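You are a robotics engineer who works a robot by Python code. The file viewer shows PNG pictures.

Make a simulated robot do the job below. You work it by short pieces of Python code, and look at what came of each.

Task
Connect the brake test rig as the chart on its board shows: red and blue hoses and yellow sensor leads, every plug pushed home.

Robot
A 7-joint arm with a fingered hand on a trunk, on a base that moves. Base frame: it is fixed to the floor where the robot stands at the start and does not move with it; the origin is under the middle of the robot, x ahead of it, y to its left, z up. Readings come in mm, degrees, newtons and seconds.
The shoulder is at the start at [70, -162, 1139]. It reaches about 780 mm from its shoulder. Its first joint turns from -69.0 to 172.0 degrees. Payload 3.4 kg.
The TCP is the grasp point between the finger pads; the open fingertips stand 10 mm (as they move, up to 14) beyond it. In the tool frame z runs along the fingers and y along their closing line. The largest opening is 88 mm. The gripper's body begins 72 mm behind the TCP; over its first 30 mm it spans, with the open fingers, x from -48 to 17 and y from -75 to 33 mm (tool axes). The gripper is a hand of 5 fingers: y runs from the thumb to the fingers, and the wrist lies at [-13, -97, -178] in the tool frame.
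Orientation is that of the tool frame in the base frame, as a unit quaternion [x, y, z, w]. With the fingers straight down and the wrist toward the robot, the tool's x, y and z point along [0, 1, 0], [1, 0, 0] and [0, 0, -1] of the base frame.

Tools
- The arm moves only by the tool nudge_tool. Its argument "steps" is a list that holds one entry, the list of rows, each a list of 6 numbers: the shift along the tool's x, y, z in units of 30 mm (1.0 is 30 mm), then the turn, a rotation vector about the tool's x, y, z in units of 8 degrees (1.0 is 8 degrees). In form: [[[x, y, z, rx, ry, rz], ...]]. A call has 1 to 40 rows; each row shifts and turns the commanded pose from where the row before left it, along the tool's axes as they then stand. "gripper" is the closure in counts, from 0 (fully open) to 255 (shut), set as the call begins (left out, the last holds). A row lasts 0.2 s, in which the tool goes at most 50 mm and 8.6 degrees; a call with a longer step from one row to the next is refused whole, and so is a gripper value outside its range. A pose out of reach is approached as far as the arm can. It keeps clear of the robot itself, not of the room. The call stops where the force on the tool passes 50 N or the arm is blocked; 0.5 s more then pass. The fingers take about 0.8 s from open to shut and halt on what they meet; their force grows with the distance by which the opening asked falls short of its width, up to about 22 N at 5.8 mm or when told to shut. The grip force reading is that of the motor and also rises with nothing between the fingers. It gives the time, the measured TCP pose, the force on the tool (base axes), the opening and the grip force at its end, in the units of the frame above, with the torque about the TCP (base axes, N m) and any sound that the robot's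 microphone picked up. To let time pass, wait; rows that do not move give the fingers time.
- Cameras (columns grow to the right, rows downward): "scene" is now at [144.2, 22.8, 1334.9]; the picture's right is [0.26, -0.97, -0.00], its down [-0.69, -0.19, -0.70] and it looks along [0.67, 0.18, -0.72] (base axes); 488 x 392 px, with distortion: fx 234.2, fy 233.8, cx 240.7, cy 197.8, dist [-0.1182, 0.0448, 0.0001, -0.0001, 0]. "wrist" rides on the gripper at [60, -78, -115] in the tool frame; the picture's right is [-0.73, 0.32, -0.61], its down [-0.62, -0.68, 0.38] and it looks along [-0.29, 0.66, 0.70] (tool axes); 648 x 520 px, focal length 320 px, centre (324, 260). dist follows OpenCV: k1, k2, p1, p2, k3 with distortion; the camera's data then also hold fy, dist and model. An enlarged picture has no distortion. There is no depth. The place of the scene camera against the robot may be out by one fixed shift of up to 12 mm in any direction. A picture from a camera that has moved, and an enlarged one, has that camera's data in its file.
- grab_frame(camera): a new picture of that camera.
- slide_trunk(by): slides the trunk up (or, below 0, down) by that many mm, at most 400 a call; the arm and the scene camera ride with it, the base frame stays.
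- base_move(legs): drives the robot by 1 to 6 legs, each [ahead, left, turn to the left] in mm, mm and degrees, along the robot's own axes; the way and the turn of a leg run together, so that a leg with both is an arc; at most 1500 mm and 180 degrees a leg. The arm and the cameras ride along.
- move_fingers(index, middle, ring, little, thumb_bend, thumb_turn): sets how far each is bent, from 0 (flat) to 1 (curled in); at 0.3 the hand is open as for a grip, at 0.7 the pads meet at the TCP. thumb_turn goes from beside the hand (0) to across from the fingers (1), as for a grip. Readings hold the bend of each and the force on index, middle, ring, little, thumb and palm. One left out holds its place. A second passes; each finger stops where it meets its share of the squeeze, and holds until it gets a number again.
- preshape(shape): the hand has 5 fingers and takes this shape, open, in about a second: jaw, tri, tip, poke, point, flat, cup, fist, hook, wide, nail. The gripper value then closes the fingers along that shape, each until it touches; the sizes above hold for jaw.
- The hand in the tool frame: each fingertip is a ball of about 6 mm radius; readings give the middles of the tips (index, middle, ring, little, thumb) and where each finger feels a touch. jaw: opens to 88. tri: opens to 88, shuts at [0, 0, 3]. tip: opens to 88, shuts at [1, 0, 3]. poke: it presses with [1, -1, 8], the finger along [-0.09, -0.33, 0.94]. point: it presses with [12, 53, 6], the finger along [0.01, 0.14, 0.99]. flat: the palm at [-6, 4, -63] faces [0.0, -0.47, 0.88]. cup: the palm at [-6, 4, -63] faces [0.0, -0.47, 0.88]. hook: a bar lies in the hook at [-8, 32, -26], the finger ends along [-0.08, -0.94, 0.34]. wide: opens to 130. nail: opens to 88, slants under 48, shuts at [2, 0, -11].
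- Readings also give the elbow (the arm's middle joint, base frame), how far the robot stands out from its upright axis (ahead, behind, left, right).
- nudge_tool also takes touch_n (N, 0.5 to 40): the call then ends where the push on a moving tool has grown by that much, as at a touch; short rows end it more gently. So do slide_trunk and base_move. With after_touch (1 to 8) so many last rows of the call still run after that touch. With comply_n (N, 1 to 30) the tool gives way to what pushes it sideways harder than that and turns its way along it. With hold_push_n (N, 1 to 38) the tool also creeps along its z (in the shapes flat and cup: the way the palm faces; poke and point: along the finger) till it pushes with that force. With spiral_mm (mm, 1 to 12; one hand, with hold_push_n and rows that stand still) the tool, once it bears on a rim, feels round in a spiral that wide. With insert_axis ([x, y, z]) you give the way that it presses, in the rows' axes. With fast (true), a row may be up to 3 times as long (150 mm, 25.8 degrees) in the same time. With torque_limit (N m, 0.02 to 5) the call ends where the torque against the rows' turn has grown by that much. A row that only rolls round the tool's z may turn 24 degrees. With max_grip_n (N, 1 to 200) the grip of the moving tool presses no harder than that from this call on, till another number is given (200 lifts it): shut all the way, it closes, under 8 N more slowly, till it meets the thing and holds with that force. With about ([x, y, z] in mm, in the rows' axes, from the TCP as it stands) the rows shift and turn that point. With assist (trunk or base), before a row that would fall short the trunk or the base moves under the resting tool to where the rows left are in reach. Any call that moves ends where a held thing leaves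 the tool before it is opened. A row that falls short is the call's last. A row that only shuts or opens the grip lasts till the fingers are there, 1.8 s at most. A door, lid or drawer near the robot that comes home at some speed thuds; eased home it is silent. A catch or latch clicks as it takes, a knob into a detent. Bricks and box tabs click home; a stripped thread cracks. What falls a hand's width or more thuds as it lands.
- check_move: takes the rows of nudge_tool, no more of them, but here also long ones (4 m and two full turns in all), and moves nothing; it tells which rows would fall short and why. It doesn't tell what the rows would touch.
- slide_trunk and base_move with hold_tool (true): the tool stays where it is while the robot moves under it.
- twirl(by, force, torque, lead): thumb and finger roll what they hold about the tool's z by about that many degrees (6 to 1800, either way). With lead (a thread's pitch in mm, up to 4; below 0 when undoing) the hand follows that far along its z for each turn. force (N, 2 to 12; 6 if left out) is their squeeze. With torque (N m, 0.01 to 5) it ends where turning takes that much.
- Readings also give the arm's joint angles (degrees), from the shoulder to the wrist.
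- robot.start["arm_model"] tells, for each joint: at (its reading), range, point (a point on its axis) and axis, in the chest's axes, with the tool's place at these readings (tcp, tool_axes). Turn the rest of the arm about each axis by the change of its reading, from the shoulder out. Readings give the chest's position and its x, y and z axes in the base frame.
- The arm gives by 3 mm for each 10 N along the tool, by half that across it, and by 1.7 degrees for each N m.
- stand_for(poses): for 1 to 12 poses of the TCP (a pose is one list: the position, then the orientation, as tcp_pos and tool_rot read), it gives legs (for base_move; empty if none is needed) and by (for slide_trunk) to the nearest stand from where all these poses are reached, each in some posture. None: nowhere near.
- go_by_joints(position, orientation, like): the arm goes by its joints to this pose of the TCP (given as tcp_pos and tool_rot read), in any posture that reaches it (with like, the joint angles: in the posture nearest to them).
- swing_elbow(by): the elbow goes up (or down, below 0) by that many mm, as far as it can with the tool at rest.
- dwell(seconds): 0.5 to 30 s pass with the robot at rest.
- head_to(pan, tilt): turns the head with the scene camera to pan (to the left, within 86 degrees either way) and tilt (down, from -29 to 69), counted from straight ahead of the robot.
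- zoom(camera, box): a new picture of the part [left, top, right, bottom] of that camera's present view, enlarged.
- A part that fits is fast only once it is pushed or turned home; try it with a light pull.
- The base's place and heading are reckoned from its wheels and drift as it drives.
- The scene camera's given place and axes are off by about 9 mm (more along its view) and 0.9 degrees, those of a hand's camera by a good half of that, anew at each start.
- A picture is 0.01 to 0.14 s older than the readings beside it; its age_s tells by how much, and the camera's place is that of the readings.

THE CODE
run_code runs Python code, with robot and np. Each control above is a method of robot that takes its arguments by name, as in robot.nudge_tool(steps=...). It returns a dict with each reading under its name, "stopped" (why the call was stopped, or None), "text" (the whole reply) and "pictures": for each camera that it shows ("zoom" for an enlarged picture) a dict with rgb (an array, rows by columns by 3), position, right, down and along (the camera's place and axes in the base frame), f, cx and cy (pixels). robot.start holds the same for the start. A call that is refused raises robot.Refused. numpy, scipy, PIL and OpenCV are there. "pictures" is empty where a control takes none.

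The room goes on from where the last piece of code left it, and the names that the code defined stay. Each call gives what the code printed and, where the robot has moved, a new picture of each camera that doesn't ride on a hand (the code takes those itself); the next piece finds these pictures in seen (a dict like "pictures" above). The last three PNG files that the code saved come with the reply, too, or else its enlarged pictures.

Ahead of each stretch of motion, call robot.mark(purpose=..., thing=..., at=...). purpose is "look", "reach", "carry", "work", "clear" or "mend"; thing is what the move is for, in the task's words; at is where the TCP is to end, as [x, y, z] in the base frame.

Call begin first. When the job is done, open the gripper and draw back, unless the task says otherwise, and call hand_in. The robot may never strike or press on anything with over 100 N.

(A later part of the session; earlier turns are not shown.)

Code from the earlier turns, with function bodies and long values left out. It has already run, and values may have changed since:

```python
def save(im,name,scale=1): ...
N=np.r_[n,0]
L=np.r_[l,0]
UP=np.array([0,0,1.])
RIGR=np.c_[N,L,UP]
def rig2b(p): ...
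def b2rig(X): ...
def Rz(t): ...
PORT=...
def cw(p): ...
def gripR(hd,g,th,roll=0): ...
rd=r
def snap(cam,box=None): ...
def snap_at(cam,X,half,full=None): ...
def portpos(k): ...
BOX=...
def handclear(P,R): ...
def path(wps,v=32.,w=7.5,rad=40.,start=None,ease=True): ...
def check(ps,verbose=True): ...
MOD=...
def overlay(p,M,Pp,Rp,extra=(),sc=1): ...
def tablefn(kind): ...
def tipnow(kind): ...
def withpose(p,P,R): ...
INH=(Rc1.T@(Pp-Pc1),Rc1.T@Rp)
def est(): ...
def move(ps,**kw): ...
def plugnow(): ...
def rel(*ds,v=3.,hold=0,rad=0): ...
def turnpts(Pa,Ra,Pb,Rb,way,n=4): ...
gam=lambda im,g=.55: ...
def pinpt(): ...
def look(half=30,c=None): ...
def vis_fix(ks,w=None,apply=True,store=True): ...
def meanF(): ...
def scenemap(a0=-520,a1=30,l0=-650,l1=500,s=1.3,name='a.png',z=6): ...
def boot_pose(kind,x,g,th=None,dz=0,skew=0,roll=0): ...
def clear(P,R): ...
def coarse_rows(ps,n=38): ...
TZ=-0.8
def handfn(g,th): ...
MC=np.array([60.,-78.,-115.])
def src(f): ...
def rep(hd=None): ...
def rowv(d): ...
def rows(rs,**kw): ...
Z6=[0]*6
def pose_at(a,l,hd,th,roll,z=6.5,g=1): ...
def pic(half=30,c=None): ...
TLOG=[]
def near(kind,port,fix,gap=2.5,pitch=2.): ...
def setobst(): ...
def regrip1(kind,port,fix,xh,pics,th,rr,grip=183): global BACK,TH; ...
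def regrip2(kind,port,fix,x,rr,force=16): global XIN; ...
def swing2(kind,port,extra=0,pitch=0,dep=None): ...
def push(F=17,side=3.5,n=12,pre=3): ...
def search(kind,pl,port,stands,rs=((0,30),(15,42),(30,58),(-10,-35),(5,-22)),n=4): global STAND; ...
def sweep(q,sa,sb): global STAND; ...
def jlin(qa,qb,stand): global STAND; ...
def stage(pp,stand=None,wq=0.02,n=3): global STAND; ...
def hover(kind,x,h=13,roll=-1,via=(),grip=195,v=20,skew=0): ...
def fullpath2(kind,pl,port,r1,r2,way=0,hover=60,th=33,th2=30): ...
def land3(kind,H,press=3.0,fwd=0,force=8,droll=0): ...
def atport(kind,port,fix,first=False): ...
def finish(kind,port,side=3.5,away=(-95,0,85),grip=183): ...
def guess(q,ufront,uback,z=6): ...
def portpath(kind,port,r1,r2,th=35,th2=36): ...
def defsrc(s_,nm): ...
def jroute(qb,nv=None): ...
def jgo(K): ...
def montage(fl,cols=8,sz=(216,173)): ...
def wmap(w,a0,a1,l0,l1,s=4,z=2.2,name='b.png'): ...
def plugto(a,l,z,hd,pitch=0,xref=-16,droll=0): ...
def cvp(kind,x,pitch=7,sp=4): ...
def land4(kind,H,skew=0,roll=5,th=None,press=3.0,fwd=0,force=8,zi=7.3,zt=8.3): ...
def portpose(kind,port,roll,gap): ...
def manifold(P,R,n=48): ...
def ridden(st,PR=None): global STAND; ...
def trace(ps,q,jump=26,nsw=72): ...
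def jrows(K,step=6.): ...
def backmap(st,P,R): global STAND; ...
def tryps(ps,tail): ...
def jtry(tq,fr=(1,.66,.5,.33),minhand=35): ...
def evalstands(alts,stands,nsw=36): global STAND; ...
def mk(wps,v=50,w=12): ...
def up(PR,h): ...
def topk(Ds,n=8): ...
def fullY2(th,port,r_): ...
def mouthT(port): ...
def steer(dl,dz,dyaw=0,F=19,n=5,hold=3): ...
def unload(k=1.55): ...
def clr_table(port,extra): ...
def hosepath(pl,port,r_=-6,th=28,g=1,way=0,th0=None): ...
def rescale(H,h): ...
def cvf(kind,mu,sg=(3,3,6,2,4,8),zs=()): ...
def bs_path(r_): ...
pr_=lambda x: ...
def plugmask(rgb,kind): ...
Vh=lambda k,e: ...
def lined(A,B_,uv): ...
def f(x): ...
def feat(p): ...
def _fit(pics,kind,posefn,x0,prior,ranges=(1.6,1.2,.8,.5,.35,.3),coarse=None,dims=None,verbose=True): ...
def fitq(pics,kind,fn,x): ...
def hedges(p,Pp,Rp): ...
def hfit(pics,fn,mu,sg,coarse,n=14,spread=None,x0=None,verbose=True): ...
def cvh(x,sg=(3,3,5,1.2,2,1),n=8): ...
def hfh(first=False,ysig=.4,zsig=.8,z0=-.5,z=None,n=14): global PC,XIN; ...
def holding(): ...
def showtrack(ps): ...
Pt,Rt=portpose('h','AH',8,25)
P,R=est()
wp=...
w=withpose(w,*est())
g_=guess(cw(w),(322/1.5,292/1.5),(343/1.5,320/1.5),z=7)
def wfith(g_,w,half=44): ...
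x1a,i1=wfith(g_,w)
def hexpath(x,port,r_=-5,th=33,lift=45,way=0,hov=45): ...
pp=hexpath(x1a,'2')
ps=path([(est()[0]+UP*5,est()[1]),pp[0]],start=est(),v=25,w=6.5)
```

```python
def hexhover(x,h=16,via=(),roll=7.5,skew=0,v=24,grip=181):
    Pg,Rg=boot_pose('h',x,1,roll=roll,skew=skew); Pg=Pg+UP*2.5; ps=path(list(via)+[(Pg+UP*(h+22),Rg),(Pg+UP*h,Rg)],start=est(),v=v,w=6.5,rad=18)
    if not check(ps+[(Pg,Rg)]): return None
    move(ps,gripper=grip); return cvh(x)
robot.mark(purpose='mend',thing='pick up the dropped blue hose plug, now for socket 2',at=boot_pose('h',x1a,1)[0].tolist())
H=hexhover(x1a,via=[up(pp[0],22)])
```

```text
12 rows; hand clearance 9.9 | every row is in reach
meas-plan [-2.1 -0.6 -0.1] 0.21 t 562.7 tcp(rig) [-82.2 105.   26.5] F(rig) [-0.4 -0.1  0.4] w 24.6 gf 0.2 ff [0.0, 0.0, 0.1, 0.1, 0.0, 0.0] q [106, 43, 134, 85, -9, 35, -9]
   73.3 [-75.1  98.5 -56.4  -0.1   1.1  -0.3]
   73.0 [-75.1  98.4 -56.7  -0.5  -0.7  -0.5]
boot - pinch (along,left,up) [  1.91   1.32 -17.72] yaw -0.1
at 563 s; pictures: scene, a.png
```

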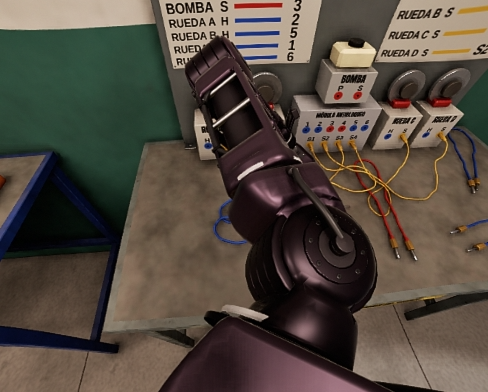

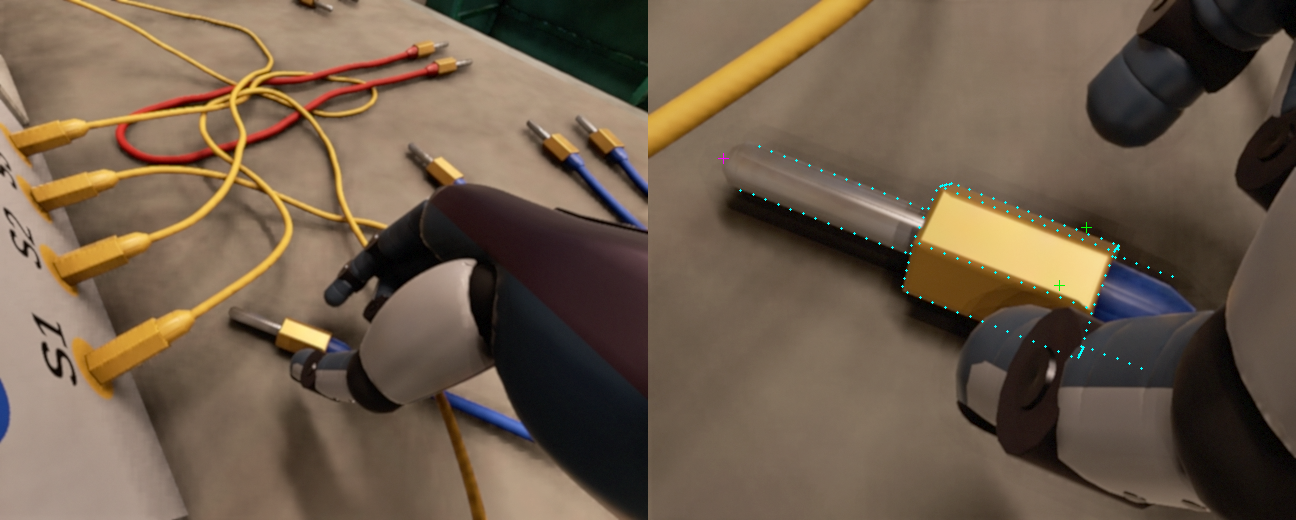

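```python
if land4('h',H,roll=7.5,press=2.4,fwd=0,force=10,zi=7.2,zt=8.3):
    H2=cvh(H['x'],n=5); d=H2['d']
    rows([rowv(Rz(np.radians(H2['hd']))@np.array([np.clip(d[0],-1.5,1.5),np.clip(d[1]+.3,-2,2),0]))]+[Z6]*5,gripper=255,max_grip_n=10); rep(H2['hd'])
    XIN=np.array([0,0,0,0,0,-14.]); TLOG.clear(); i1=hfh(zsig=1.5,z0=-1); save(i1,'a.png',1.5)
```

```text
6 rows; hand clearance 7.8 | every row is in reach
meas-plan [0.  0.5 2.7] 0.23 t 564.3 tcp(rig) [-80.  105.1  12.4] F(rig) [-1.6  1.   6.2] w 23.6 gf 0.1 ff [4.9, 0.0, 0.0, 0.0, 0.0, 0.1] q [102, 45, 137, 82, -9, 35, -9]
   mean F(rig) [-0.7  0.7  4.1]
   > touch: [[-3.9, 18.5, 9.2], -, -, -, -]
  tip 0 [ 0.1 18.4  4.7] z 6.03 touch(along,left,up) [-0.9  0.7 -5.9] f 4.9
  tip 4 [  0.1 -20.1   3. ] z 12.42 touch(along,left,up) None f 0.0
   89.2 [-74.8  98.  -56.4  -0.2  -0.2  -0.5]
boot - pinch (along,left,up) [ 0.38 -0.62 -1.81] yaw -0.1
t 566.6 tcp(rig) [-79.4 104.3  11.2] F(rig) [-0.9 -2.   5.7] w 6.6 gf 5.0 ff [8.0, 0.0, 0.0, 0.0, 8.0, 0.0] q [102, 45, 137, 82, -9, 35, -9]
   mean F(rig) [-0.5 -0.6  4.3]
   > touch: [[0.3, 6.5, 5.4], -, -, -, [-1.1, -9.8, 4.8]]
  tip 0 [2.1 8.5 4.3] z 7.93 touch(along,left,up) [-0.9  2.2 -1.6] f 8.0
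  tip 4 [ -0.1 -12.9   3. ] z 10.620000000000001 touch(along,left,up) [ 0.2 -2.8 -2.4] f 8.0
   66.2 [-0.8  0.1 -2.   2.1 -0.7 -7.4]
   64.6 [-0.9  0.2 -1.5  2.4 -0.4 -4.5]
plug axis [ 0.583 -0.812  0.022] centre [-73.3  98.5   5.2] in tool [ 3.7 -2.   9.4]
  PC [ 0.02 -1.64  4.66]
at 567 s; pictures: scene, a.png
```

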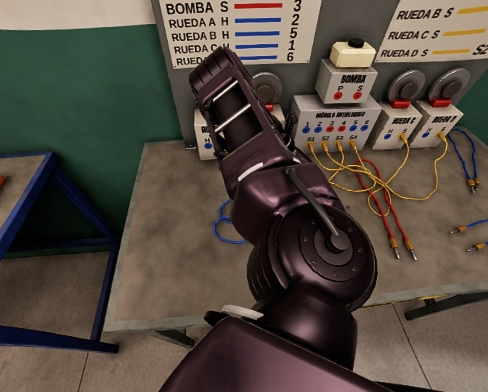

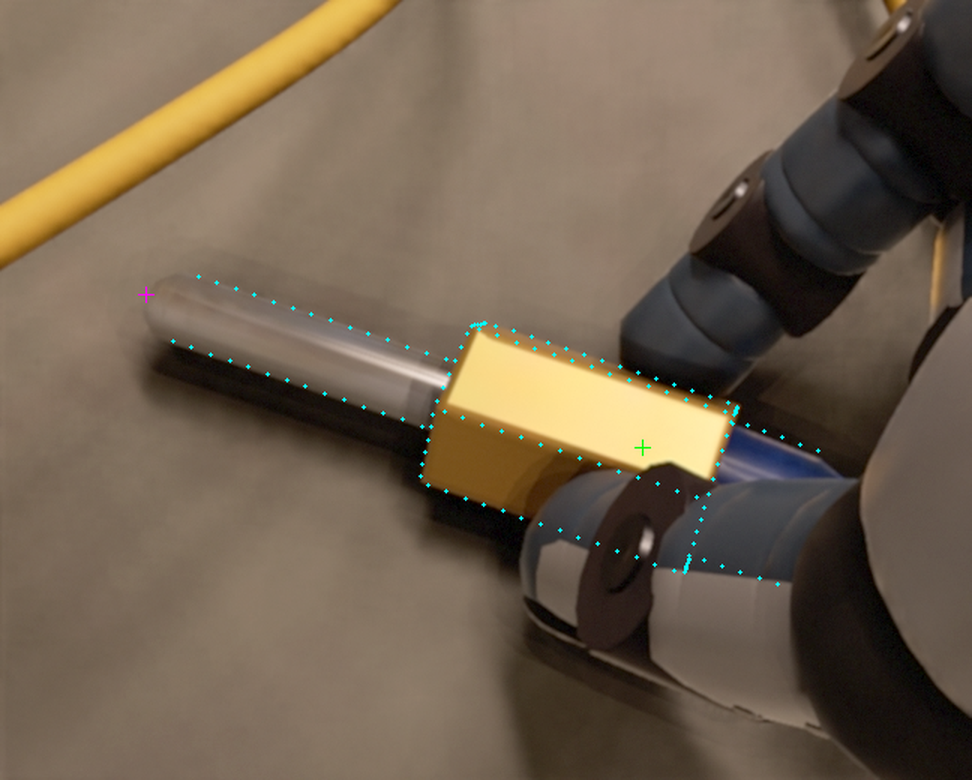

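```python
hv=Rz(np.radians(H2['hd']))
rows([Z6]*2+[rowv((0,0,-1.3))]*2,gripper=200); rep(H2['hd'])
rows([Z6]*2+[rowv(hv@np.array([0,.8,-.15]))]*5+[Z6]*2,gripper=255,max_grip_n=14); rep(H2['hd'])
XIN=np.array([0,0,0,0,0,-14.]); TLOG.clear(); i1=hfh(zsig=1.5,z0=-1); save(i1,'a.png',1.5)
```

```text
t 569.1 tcp(rig) [-80.8 103.9   9.9] F(rig) [-2.  -1.4  6.5] w 20.8 gf 0.0 ff [6.5, 0.0, 0.1, 0.1, 0.0, 0.0] q [102, 45, 137, 81, -9, 35, -9]
   > touch: [[-3.2, 14.8, 7.7], -, -, -, -]
  tip 0 [-0.3 15.5  3.1] z 6.069999999999999 touch(along,left,up) [ 0.1  1.4 -5.3] f 6.5
  tip 4 [ -0.1 -16.    2.4] z 10.82 touch(along,left,up) None f 0.0
t 571.4 tcp(rig) [-78.6 105.3  10.1] F(rig) [-2.7 -1.8  9.2] w 11.2 gf 13.5 ff [17.6, 0.0, 0.0, 0.1, 13.6, 0.1] q [101, 45, 137, 80, -9, 36, -9]
   mean F(rig) [-1.3 -1.5  9. ]
   > touch: [[0.0, 10.0, 5.3], -, -, -, [-0.5, -5.6, 3.2]]
  tip 0 [ 0.7 11.8  2.8] z 7.62 touch(along,left,up) [ 0.8  2.1 -2.2] f 17.6
  tip 4 [ 1.3 -8.7  1.9] z 11.34 touch(along,left,up) [-0.8 -2.8 -2.5] f 13.6
   64.4 [-0.1  0.2 -2.2  1.5 -1.7 -8.4]
   64.4 [-0.1  0.2 -1.9  1.6 -1.2 -5.5]
plug axis [ 0.573 -0.819  0.037] centre [-75.   97.4   5.1] in tool [4.4 1.8 8.8]
  PC [0.12 2.19 3.68]
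at 571 s; pictures: scene, a.png
```

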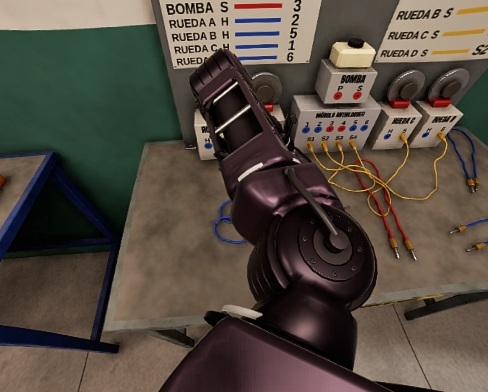

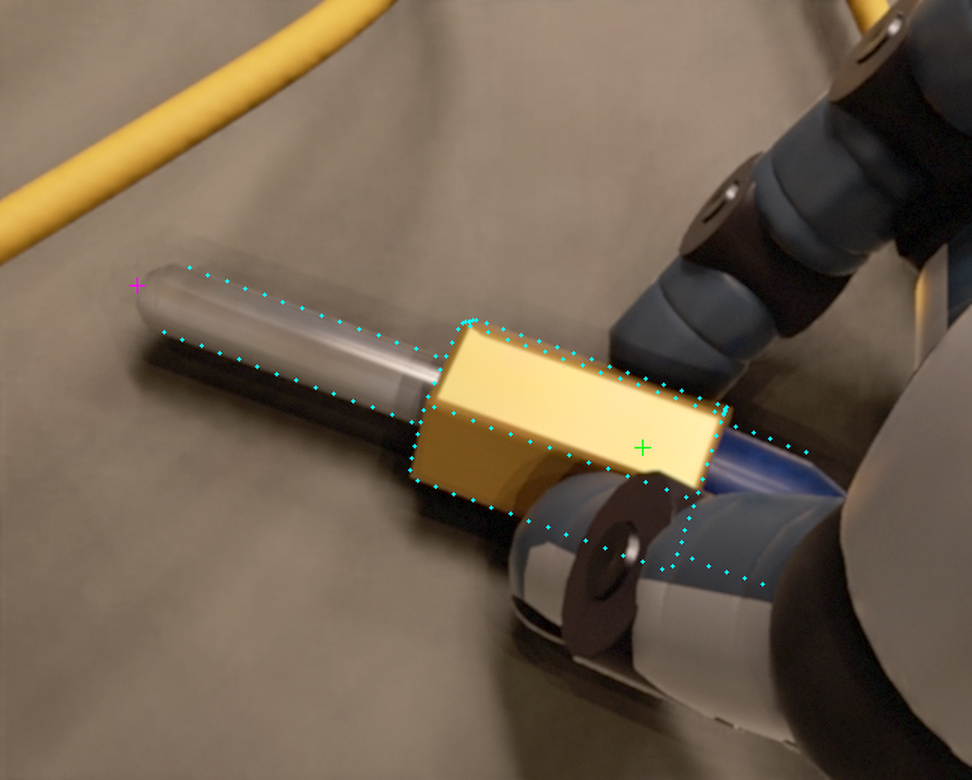

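```python
TH=30; BACK=18; x=np.r_[H2['x'][:3],TZ,0,0]; Pg,Rg=boot_pose('h',x,1,roll=1.5); P,R=est(); Pc=P-UP*meanF()[2]/2.6
ps=[(Pc,R),(P+UP*.5,R),(P+UP*2,R)]+path([(Pg+UP*7,Rg)],start=(P+UP*2,R),v=6,w=4,ease=False)[1:]
move(ps,gripper=190); H=cvh(x,n=6)
if land4('h',H,roll=1.5,press=3.0,fwd=0,force=10,zi=6.6,zt=7.6):
    H2=cvh(H['x'],n=5); d=H2['d']
    rows([rowv(Rz(np.radians(H2['hd']))@np.array([np.clip(d[0],-1.5,1.5),np.clip(d[1],-2,2),-.3]))]+[Z6]*4,gripper=255,max_grip_n=10); rep(H2['hd'])
    F=meanF()[2]; hv=Rz(np.radians(H2['hd'])); rows([rowv((0,0,F/3)),rowv((0,0,4)),rowv(hv@np.array([-6,0,5]))]); rep(H2['hd'])
    i1=hfh(first=True); save(np.hstack([gam(snap('wrist')['rgb'],.8),i1]),'a.png')
```

```text
meas-plan [ 2.   1.2 -0.6] 0.32 t 572.8 tcp(rig) [-84.2 115.5  14.5] F(rig) [-0.2  0.5  0.2] w 23.7 gf 0.0 ff [0.1, 0.1, 0.0, 0.0, 0.1, 0.1] q [102, 44, 138, 78, -10, 44, -12]
   74.8 [-73.2  99.4 -54.5  -0.2   1.4  -0.8]
boot - pinch (along,left,up) [ 0.63  0.93 -6.02] yaw 2.0
5 rows; hand clearance 5.5 | every row is in reach
meas-plan [1.1 0.4 1.8] 0.42 t 574.2 tcp(rig) [-83.4 114.6   8.3] F(rig) [-0.4  0.3  2.4] w 22.3 gf 8.5 ff [0.9, 0.1, 0.0, 0.1, 1.4, 0.0] q [100, 44, 139, 78, -10, 43, -12]
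   mean F(rig) [-0.1 -0.8  6.1]
   > touch: [[-3.2, 11.9, 7.6], -, -, -, [-4.2, -15.7, 8.5]]
  tip 0 [ 1.1 11.6  1.6] z 7.62 touch(along,left,up) [-0.7 -0.1 -7.3] f 0.9
  tip 4 [  0.1 -14.4   1.3] z 8.05 touch(along,left,up) [-0.1  1.5 -8.3] f 1.4
   76.6 [-71.6  99.5 -55.2  -0.2   4.7  -1. ]
   67.9 [-71.8  99.5 -55.1  -0.1   1.9  -1. ]
boot - pinch (along,left,up) [ 0.55 -0.69 -0.6 ] yaw -0.5
t 575.6 tcp(rig) [-83.5 114.6   7.9] F(rig) [0.  1.2 5.9] w 12.6 gf 10.1 ff [7.6, 0.0, 0.0, 0.1, 10.3, 0.0] q [100, 44, 139, 78, -10, 43, -12]
   mean F(rig) [-0.2  1.4  4.9]
   > touch: [[1.4, 3.7, 2.8], -, -, -, [0.5, -7.1, 4.1]]
  tip 0 [1.9 6.8 2. ] z 8.33 touch(along,left,up) [-0.1  3.1 -0.9] f 7.6
  tip 4 [  0.7 -10.    1.1] z 8.99 touch(along,left,up) [ 1.3 -2.8 -2.8] f 10.3
t 576.7 tcp(rig) [-87.9 119.2  18.2] F(rig) [ 0.5 -0.4 -0.5] w 10.1 gf 4.4 ff [2.4, 0.0, 0.0, 0.1, 2.2, 0.1] q [103, 43, 137, 80, -10, 42, -13]
   > touch: [[-0.2, 5.3, 3.5], -, -, -, [0.0, -4.8, 3.2]]
  tip 0 [1.2 9.1 2.4] z 17.37 touch(along,left,up) [-0.7  3.8 -1.5] f 2.4
  tip 4 [-0.7 -9.5  2.5] z 16.85 touch(along,left,up) [ 1.  -4.7 -0.4] f 2.2
   76.7 [ 0.5  0.3 -1.4  2.8  1.9  4.3]
plug axis [ 0.616 -0.786 -0.038] centre [-75.4 102.9  13.5] in tool [15.  -0.8 14. ]
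  PC [0.01 0.29 3.08]
at 577 s; pictures: scene, a.png
```

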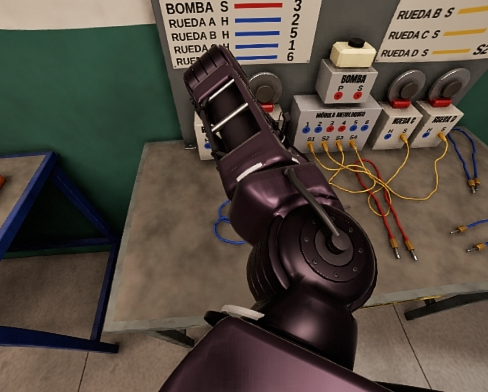

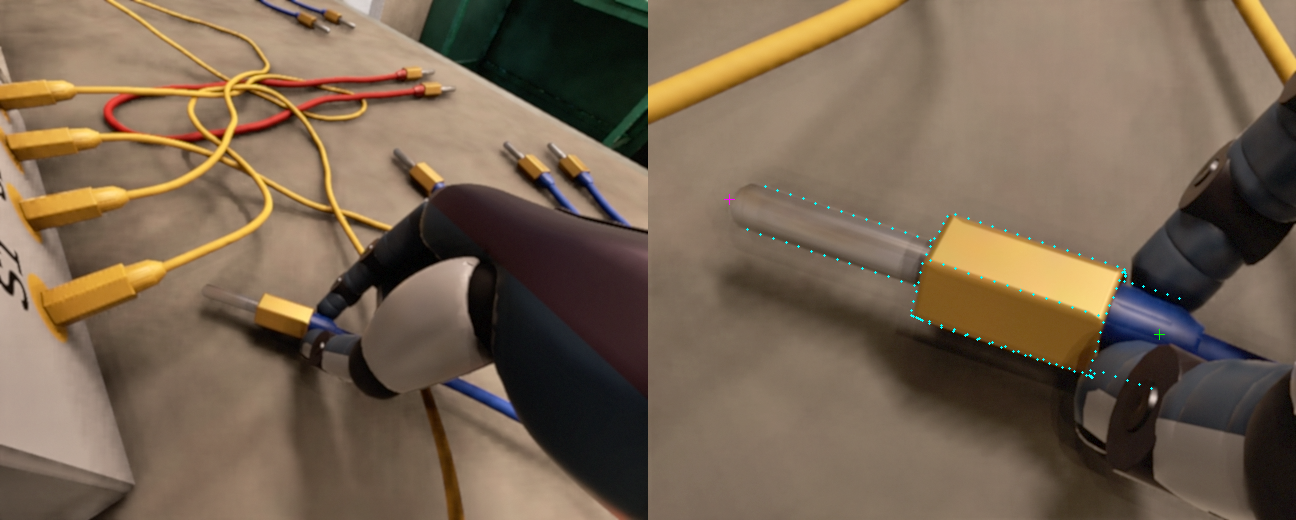

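```python
robot.mark(purpose='carry',thing='blue hose plug to socket 2',at=(portpos('2')-N*32).tolist())
P,R=est(); Pt,Rt=portpose('h','2',-3,16); b_=RIGR@hv@np.array([-26.,0,0])
wp=[(P+b_+UP*6,R),plugto(-112,135,55,-48,xref=-18),plugto(-105,95,92,-25,xref=-18),(Pt-N*12+UP*2,Rt),(Pt,Rt)]
ps=path(wp,start=est(),v=13,w=4.5,rad=22); showtrack(ps+[(Pt+N*25,Rt),(Pt+N*52,Rt)])
print([b2rig(p[0]+p[1]@(INH[0]+INH[1][:,0]*41)).round().astype(int).tolist() for p in ps[:10]])
if check(ps) and check(coarse_rows(ps,30)+[(Pt+N*50,Rt)]):
    move(ps,gripper=255,max_grip_n=14); rep()
    w=withpose(snap('wrist'),*est())
    if holding():
        vis_fix(['2','1','3'],w); i2=hfh(); print(tipnow('h')-b2rig(portpos('2'))); save(np.hstack([gam(w['rgb'],.8),i2]),'a.png')
    else: save(gam(w['rgb'],.8),'a.png',1.5)
```

```text
margin 18 [[93, 36, 130, 81, 15, 42, -30], [80, 18, 108, 102, 68, 43, -81], [125, 41, 117, 114, 38, -17, -105], [124, 46, 117, 99, 37, -13, -115]]
[[-50, 71, 12], [-54, 76, 13], [-60, 85, 17], [-66, 91, 26], [-69, 91, 39], [-71, 90, 51], [-68, 87, 61], [-64, 83, 68], [-60, 79, 75], [-56, 75, 82]]
18 rows; hand clearance 10.9 | every row is in reach
19 rows; hand clearance 10.9 | every row is in reach
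meas-plan [ 0.9 -0.1 -0.6] 0.29 t 580.8 tcp(rig) [-77.2  59.4 102.2] F(rig) [ 0.8 -0.2 -0.3] w 9.0 gf 6.7 ff [4.8, 0.0, 0.1, 0.1, 4.9, 0.0] q [101, 35, 113, 112, -28, -24, -32]
   > touch: [[1.0, 4.9, 4.1], -, -, -, [0.5, -5.5, 2.1]]
  tip 0 [0.6 7.8 3.2] z 100.27 touch(along,left,up) [ 0.9  2.8 -0.7] f 4.8
  tip 4 [ 1.4 -9.8  2.1] z 100.69 touch(along,left,up) [-1.  -4.3 -0.2] f 4.9
  hole 2 off(l,z) [-2.17 -1.3 ] r 3.72 45
  hole 1 off(l,z) [-1.76 -1.13] r 3.74 46
  hole 3 off(l,z) [-2.7  -1.49] r 3.71 43
  fix [0.79 1.33 0.04]
   57.1 [  1.    0.3  -1.  -11.7 -10.    1.5]
   55.7 [  1.2   0.1  -1.1  -9.6 -14.2  -0.4]
   55.3 [  1.2   0.2  -1.2  -9.5 -14.5   0.9]
plug axis [ 0.948 -0.232  0.216] centre [-55.8  57.4 102.1] in tool [17.5  3.2 10.3]
  PC [ 0.52 -0.1   3.01]
[-16.465 -12.21   13.065]
at 581 s; pictures: scene, a.png
```

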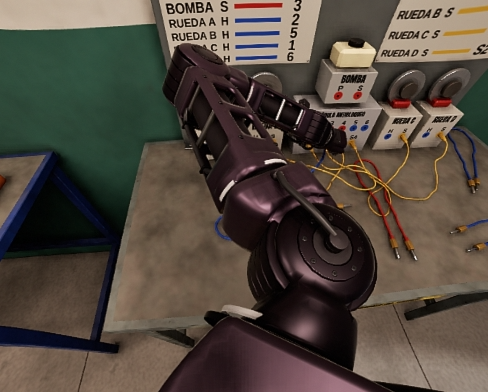

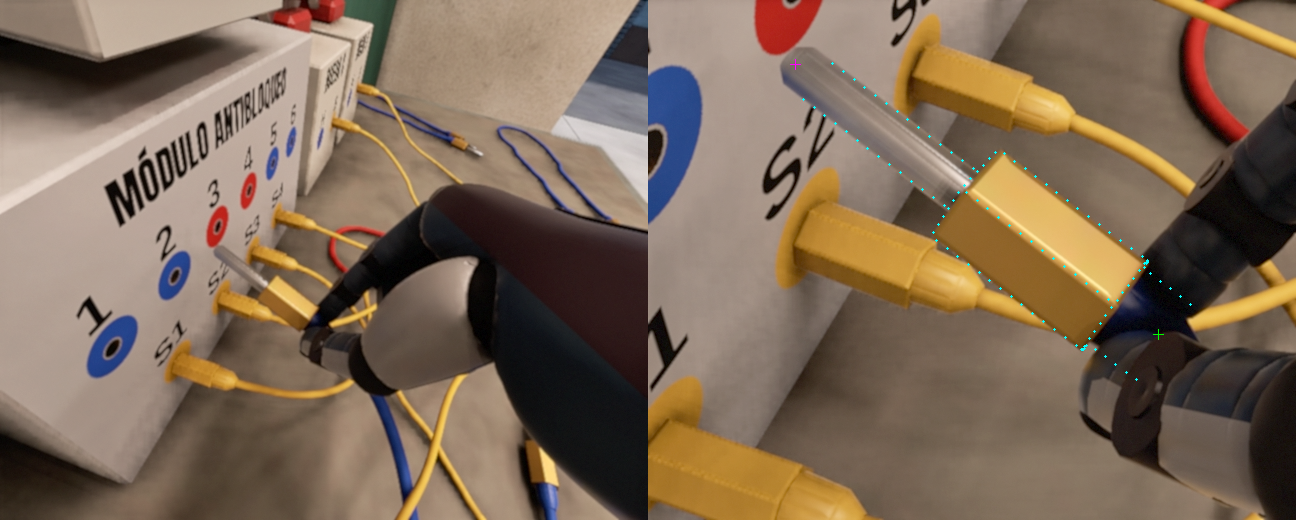

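```python
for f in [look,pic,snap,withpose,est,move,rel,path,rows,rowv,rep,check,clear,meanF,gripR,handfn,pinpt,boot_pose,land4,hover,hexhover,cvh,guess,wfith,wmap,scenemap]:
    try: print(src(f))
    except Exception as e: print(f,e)
s=snap('scene'); w=snap('wrist')
save(gam(w['rgb'],.8),'a.png'); save(s['rgb'],'b.png')
```

```text
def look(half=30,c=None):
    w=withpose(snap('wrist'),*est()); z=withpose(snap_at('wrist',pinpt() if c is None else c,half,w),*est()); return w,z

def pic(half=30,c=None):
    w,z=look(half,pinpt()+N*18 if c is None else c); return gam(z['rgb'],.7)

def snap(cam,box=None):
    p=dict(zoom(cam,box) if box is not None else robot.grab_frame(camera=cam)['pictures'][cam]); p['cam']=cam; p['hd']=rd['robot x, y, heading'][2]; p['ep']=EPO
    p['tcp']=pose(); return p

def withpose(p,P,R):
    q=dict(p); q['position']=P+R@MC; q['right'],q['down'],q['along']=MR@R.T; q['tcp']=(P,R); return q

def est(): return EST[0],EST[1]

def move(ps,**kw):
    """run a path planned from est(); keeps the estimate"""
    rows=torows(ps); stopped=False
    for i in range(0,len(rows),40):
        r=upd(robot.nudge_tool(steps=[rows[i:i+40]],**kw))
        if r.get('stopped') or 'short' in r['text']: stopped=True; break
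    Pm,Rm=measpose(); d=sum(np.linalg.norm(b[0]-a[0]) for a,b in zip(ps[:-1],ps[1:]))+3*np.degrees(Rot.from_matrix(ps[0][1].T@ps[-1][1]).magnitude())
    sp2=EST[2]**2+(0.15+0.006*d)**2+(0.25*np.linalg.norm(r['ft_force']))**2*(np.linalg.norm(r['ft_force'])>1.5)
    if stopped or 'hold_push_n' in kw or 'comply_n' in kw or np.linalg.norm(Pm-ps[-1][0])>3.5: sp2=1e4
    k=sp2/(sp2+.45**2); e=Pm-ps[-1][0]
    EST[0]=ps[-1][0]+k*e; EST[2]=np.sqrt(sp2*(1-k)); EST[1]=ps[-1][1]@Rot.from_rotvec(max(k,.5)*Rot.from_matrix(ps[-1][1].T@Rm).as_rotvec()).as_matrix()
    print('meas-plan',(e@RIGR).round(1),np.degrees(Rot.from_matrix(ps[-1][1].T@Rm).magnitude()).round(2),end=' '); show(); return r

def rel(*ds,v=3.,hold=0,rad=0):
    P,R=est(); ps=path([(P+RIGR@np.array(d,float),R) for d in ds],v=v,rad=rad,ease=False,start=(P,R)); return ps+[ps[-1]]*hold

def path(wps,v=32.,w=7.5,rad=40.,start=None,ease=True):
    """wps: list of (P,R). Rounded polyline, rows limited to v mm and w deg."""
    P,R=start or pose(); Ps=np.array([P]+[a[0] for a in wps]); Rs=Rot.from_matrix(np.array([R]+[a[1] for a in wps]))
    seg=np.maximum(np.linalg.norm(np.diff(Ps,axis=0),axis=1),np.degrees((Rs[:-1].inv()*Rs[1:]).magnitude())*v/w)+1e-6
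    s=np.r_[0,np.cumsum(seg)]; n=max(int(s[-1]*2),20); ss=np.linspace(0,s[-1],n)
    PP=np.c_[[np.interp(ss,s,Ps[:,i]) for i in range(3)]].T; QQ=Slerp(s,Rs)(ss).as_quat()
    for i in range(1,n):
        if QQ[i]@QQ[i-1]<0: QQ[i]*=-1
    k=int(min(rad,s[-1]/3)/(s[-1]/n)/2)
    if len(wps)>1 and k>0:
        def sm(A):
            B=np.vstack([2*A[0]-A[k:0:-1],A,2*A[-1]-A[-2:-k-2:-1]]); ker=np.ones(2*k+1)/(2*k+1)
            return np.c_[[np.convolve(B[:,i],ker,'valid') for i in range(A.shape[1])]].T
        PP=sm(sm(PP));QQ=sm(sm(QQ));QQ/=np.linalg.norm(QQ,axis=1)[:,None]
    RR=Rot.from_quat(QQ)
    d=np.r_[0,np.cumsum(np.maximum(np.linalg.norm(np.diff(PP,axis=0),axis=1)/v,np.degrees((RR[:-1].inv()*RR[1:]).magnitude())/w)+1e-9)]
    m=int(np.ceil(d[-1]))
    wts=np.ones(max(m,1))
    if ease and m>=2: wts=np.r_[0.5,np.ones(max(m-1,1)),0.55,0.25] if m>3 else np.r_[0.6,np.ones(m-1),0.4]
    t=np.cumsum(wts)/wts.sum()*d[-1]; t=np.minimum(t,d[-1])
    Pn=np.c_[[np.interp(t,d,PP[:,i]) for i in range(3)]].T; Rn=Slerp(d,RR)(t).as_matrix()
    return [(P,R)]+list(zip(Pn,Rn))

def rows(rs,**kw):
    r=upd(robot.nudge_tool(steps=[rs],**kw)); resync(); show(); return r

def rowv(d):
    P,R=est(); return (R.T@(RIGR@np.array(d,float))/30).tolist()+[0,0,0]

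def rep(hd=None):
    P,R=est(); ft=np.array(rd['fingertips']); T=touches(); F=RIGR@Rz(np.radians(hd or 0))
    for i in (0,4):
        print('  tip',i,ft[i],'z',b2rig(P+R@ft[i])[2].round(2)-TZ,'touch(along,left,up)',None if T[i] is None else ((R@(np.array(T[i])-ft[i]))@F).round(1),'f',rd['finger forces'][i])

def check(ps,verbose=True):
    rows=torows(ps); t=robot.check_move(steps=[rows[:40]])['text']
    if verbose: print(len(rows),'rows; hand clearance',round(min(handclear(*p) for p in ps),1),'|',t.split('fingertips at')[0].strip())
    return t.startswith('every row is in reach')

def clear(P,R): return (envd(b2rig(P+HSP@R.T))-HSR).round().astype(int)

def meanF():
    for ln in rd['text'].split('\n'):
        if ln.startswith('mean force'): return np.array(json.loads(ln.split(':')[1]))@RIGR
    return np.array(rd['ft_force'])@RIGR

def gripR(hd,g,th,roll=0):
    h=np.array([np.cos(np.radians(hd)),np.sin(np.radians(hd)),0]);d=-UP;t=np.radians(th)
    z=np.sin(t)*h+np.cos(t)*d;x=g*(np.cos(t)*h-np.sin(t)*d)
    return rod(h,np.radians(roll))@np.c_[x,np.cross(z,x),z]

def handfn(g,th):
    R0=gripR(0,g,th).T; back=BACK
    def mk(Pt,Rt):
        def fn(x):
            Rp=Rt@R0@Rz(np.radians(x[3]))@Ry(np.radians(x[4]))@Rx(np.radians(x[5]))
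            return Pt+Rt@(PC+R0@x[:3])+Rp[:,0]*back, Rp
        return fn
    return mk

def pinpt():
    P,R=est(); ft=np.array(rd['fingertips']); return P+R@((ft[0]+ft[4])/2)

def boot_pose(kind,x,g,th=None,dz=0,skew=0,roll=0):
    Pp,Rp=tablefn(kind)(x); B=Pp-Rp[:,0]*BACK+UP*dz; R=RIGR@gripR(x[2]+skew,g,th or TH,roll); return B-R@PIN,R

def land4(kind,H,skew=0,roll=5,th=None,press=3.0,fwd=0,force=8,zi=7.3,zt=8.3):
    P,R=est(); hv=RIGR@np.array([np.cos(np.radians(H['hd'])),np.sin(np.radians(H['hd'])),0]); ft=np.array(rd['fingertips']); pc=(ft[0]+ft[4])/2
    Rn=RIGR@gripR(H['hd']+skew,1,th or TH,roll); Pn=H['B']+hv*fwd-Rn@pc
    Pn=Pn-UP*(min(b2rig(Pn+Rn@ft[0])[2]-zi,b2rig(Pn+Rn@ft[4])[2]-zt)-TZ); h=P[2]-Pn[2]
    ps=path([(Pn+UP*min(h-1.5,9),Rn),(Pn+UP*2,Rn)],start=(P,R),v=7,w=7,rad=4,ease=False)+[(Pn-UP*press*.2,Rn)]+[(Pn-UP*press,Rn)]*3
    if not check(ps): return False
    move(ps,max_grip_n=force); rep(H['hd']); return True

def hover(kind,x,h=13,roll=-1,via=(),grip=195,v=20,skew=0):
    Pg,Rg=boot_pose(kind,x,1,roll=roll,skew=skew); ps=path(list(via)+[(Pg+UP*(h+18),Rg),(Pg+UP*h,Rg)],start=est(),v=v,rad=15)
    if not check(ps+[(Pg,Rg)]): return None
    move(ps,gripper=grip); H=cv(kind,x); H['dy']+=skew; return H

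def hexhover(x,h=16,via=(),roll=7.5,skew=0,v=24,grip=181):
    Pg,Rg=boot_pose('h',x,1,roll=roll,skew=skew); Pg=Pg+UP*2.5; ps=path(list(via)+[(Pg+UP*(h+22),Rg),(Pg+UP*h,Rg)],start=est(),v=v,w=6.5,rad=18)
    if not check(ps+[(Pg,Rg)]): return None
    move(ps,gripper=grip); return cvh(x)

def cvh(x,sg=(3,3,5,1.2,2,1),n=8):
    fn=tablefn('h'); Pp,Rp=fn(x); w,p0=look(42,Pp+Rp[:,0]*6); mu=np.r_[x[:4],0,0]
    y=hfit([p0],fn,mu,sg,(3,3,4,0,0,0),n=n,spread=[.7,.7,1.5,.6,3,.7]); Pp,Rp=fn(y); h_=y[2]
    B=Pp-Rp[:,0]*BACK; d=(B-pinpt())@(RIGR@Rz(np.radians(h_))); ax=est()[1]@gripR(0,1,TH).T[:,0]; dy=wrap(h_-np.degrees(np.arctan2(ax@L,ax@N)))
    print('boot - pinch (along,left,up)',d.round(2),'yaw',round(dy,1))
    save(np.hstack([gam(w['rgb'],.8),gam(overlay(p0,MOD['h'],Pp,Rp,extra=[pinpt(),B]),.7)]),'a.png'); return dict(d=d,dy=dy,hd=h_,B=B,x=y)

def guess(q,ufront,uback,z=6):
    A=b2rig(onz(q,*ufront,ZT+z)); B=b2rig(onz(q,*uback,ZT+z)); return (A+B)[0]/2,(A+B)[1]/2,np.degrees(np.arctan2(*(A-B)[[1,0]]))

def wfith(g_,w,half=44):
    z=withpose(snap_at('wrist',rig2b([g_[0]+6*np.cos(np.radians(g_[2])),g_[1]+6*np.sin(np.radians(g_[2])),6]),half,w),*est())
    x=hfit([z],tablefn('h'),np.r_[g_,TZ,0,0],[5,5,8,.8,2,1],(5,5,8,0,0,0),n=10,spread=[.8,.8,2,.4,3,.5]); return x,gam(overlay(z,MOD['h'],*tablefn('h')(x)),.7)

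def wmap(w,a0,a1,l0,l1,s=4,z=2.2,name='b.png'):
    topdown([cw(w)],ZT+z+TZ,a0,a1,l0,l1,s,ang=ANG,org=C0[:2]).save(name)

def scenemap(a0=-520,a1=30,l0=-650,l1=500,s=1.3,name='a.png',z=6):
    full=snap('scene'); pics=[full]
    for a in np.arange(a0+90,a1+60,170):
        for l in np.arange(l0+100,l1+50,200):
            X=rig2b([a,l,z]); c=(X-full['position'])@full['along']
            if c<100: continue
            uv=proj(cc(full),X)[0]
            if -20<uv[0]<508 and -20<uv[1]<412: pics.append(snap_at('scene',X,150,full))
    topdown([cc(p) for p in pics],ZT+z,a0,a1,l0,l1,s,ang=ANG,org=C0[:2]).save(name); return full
at 581 s; pictures: a.png, b.png
```

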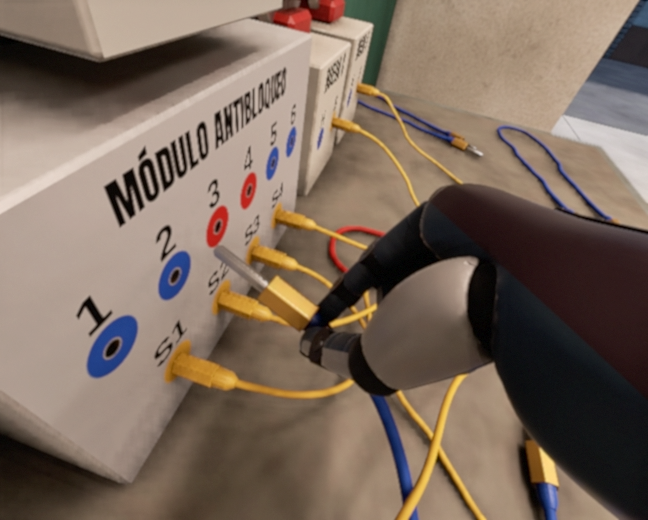

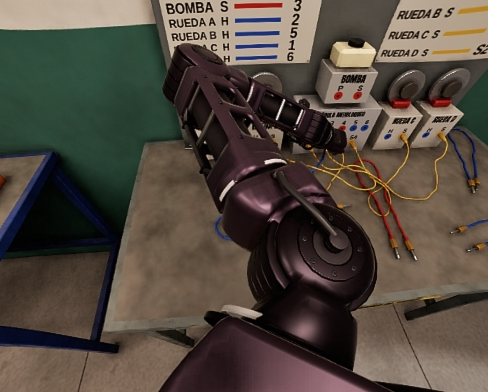

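```python
Pp,Rp=plugnow(); s=snap('scene'); z=snap_at('scene',Pp,60,s)
im=gam(overlay(z,MOD['h'],Pp,Rp),.7)
w,zz=look(42,Pp); im2=gam(overlay(zz,MOD['h'],Pp,Rp),.7)
save(im,'a.png'); save(im2,'b.png'); print(tipnow('h'),b2rig(portpos('2')),XIN); rep(); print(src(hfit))
```

```text
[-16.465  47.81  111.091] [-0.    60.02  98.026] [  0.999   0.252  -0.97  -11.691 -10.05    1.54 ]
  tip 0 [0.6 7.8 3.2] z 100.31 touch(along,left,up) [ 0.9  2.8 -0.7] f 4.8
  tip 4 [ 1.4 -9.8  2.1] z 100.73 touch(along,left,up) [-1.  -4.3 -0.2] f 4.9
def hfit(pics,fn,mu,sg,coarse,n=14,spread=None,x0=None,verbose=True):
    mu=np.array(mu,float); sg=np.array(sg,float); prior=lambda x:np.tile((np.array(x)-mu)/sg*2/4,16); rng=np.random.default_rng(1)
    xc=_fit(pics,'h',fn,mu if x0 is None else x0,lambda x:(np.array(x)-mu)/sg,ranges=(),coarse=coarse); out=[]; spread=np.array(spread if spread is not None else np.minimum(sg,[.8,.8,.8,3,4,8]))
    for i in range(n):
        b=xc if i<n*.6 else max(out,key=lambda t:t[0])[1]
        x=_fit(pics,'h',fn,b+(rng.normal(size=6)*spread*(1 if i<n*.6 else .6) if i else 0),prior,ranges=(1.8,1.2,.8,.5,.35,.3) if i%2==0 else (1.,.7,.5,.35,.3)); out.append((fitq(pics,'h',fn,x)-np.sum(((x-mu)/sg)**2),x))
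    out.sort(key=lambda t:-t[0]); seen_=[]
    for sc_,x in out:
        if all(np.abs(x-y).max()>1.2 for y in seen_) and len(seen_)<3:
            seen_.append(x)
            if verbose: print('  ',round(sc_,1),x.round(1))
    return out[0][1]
at 581 s; pictures: a.png, b.png
```

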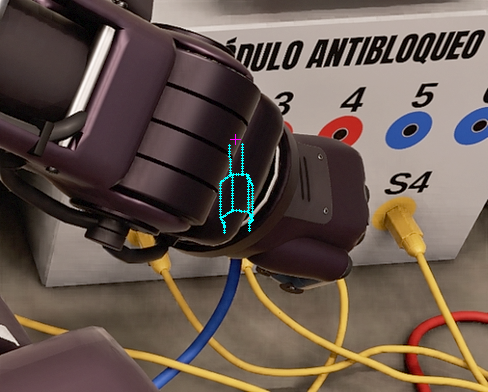

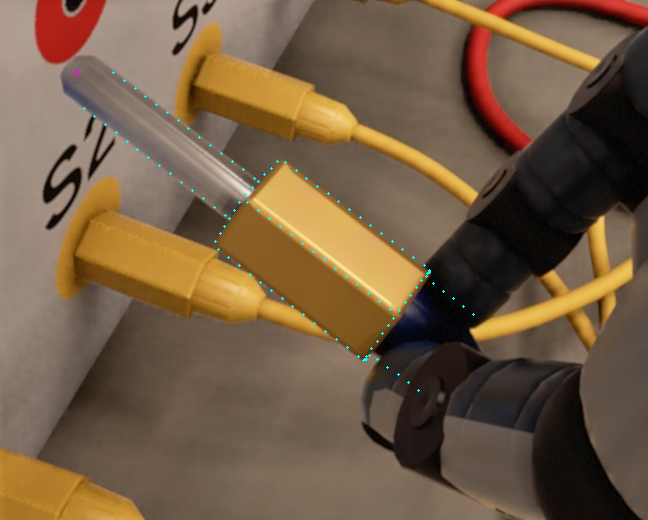

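```python
for roll in (0,-5,-8,4):
    for gap in (6,-29.6):
        P,R=portpose('h','2',roll,gap); print(roll,gap,b2rig(P).round(1),round(handclear(P,R),1),clear(P,R))
P,R=est(); print('cur',(R.T@RIGR).round(2)); cam=P+R@MC; t=rig2b(tipnow('h')); print('ray',((t-cam)/np.linalg.norm(t-cam))@RIGR)
print(BOX); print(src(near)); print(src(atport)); print(MOD['h'].keys())
```

```text
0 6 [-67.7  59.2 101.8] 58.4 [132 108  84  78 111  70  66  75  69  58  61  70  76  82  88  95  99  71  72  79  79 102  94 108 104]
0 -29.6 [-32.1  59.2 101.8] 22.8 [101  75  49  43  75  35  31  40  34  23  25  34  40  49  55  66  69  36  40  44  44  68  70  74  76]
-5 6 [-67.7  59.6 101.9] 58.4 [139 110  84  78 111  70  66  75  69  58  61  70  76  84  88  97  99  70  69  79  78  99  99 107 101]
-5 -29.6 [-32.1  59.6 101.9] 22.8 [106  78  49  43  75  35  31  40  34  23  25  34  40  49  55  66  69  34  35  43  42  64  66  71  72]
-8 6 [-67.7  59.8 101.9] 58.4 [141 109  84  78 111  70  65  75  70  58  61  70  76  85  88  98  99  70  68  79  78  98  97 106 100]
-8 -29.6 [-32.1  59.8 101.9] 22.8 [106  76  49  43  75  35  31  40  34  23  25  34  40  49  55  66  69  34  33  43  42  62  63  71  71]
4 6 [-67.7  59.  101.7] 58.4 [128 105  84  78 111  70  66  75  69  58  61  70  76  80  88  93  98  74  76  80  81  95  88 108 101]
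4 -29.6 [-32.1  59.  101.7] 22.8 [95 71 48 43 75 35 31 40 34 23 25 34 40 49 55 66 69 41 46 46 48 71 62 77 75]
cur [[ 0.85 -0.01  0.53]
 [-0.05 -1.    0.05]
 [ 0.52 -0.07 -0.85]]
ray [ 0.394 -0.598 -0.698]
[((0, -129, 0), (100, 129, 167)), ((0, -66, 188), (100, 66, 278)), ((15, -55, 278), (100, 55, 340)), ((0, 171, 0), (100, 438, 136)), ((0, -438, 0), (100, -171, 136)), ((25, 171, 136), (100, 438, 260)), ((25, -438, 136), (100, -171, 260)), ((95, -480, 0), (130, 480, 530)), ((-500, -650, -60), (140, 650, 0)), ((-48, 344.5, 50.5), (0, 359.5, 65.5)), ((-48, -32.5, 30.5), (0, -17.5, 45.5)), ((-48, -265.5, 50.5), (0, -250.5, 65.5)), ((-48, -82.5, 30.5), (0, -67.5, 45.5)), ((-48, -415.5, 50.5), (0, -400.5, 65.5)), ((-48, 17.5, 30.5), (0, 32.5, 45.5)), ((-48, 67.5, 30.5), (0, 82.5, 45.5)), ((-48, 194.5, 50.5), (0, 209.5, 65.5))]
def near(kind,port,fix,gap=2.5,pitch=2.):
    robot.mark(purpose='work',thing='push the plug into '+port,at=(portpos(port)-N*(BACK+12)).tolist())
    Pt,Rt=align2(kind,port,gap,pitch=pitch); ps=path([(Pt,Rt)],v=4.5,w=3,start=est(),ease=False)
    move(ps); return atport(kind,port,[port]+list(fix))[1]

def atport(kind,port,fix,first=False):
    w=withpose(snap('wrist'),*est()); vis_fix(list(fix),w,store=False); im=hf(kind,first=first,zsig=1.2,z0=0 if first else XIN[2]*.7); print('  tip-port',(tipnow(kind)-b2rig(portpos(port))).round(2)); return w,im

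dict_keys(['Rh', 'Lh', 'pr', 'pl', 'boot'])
at 581 s; pictures: none, as the robot has not moved
```

```python
robot.mark(purpose='work',thing='push the blue hose plug into socket 2',at=(portpos('2')-N*30).tolist())
Pt,Rt=portpose('h','2',-5,7); ps=path([(Pt,Rt)],v=5,w=3,start=est(),ease=True)
if check(ps):
    move(ps); w=withpose(snap('wrist'),*est()); vis_fix(['2','1','3'],w,store=False); im=hfh(zsig=1.2); print('tip-port',(tipnow('h')-b2rig(portpos('2'))).round(2)); rep(); save(im,'a.png'); save(gam(w['rgb'],.8),'b.png')
```

```text
9 rows; hand clearance 59.4 | every row is in reach
meas-plan [-0.9 -1.2 -0.8] 0.09 t 583.0 tcp(rig) [-68.9  57.9 100.8] F(rig) [ 0.8  0.7 -0.2] w 9.1 gf 6.1 ff [4.9, 0.1, 0.0, 0.0, 5.0, 0.1] q [105, 38, 109, 108, -44, -24, -38]
   > touch: [[2.9, 3.9, 3.8], -, -, -, [-0.4, -4.8, 3.1]]
  hole 2 off(l,z) [-1.31 -0.24] r 3.69 43
  hole 1 off(l,z) [-1.18 -0.19] r 3.72 46
  hole 3 off(l,z) [-1.48 -0.35] r 3.68 40
  fix [ 0.22  1.   -0.15]
   58.4 [  1.3   0.1  -1.7 -11.5 -19.5   4.1]
   55.1 [  1.    0.1  -1.9 -18.5  -9.8  -0.5]
   54.1 [  1.1   0.2  -1.6 -12.7 -17.3   4.4]
plug axis [0.986 0.023 0.163] centre [-48.5  60.7  99.6] in tool [18.6  3.1  8.3]
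  PC [ 0.84 -0.26  3.11]
tip-port [-7.61  1.67  8.32]
  tip 0 [0.6 7.8 3.2] z 99.89999999999999 touch(along,left,up) [ 1.5  4.3 -0.2] f 4.9
  tip 4 [ 1.4 -9.8  2.1] z 99.69 touch(along,left,up) [-0.3 -5.3 -1.1] f 5.0
at 583 s; pictures: scene, a.png, b.png
```

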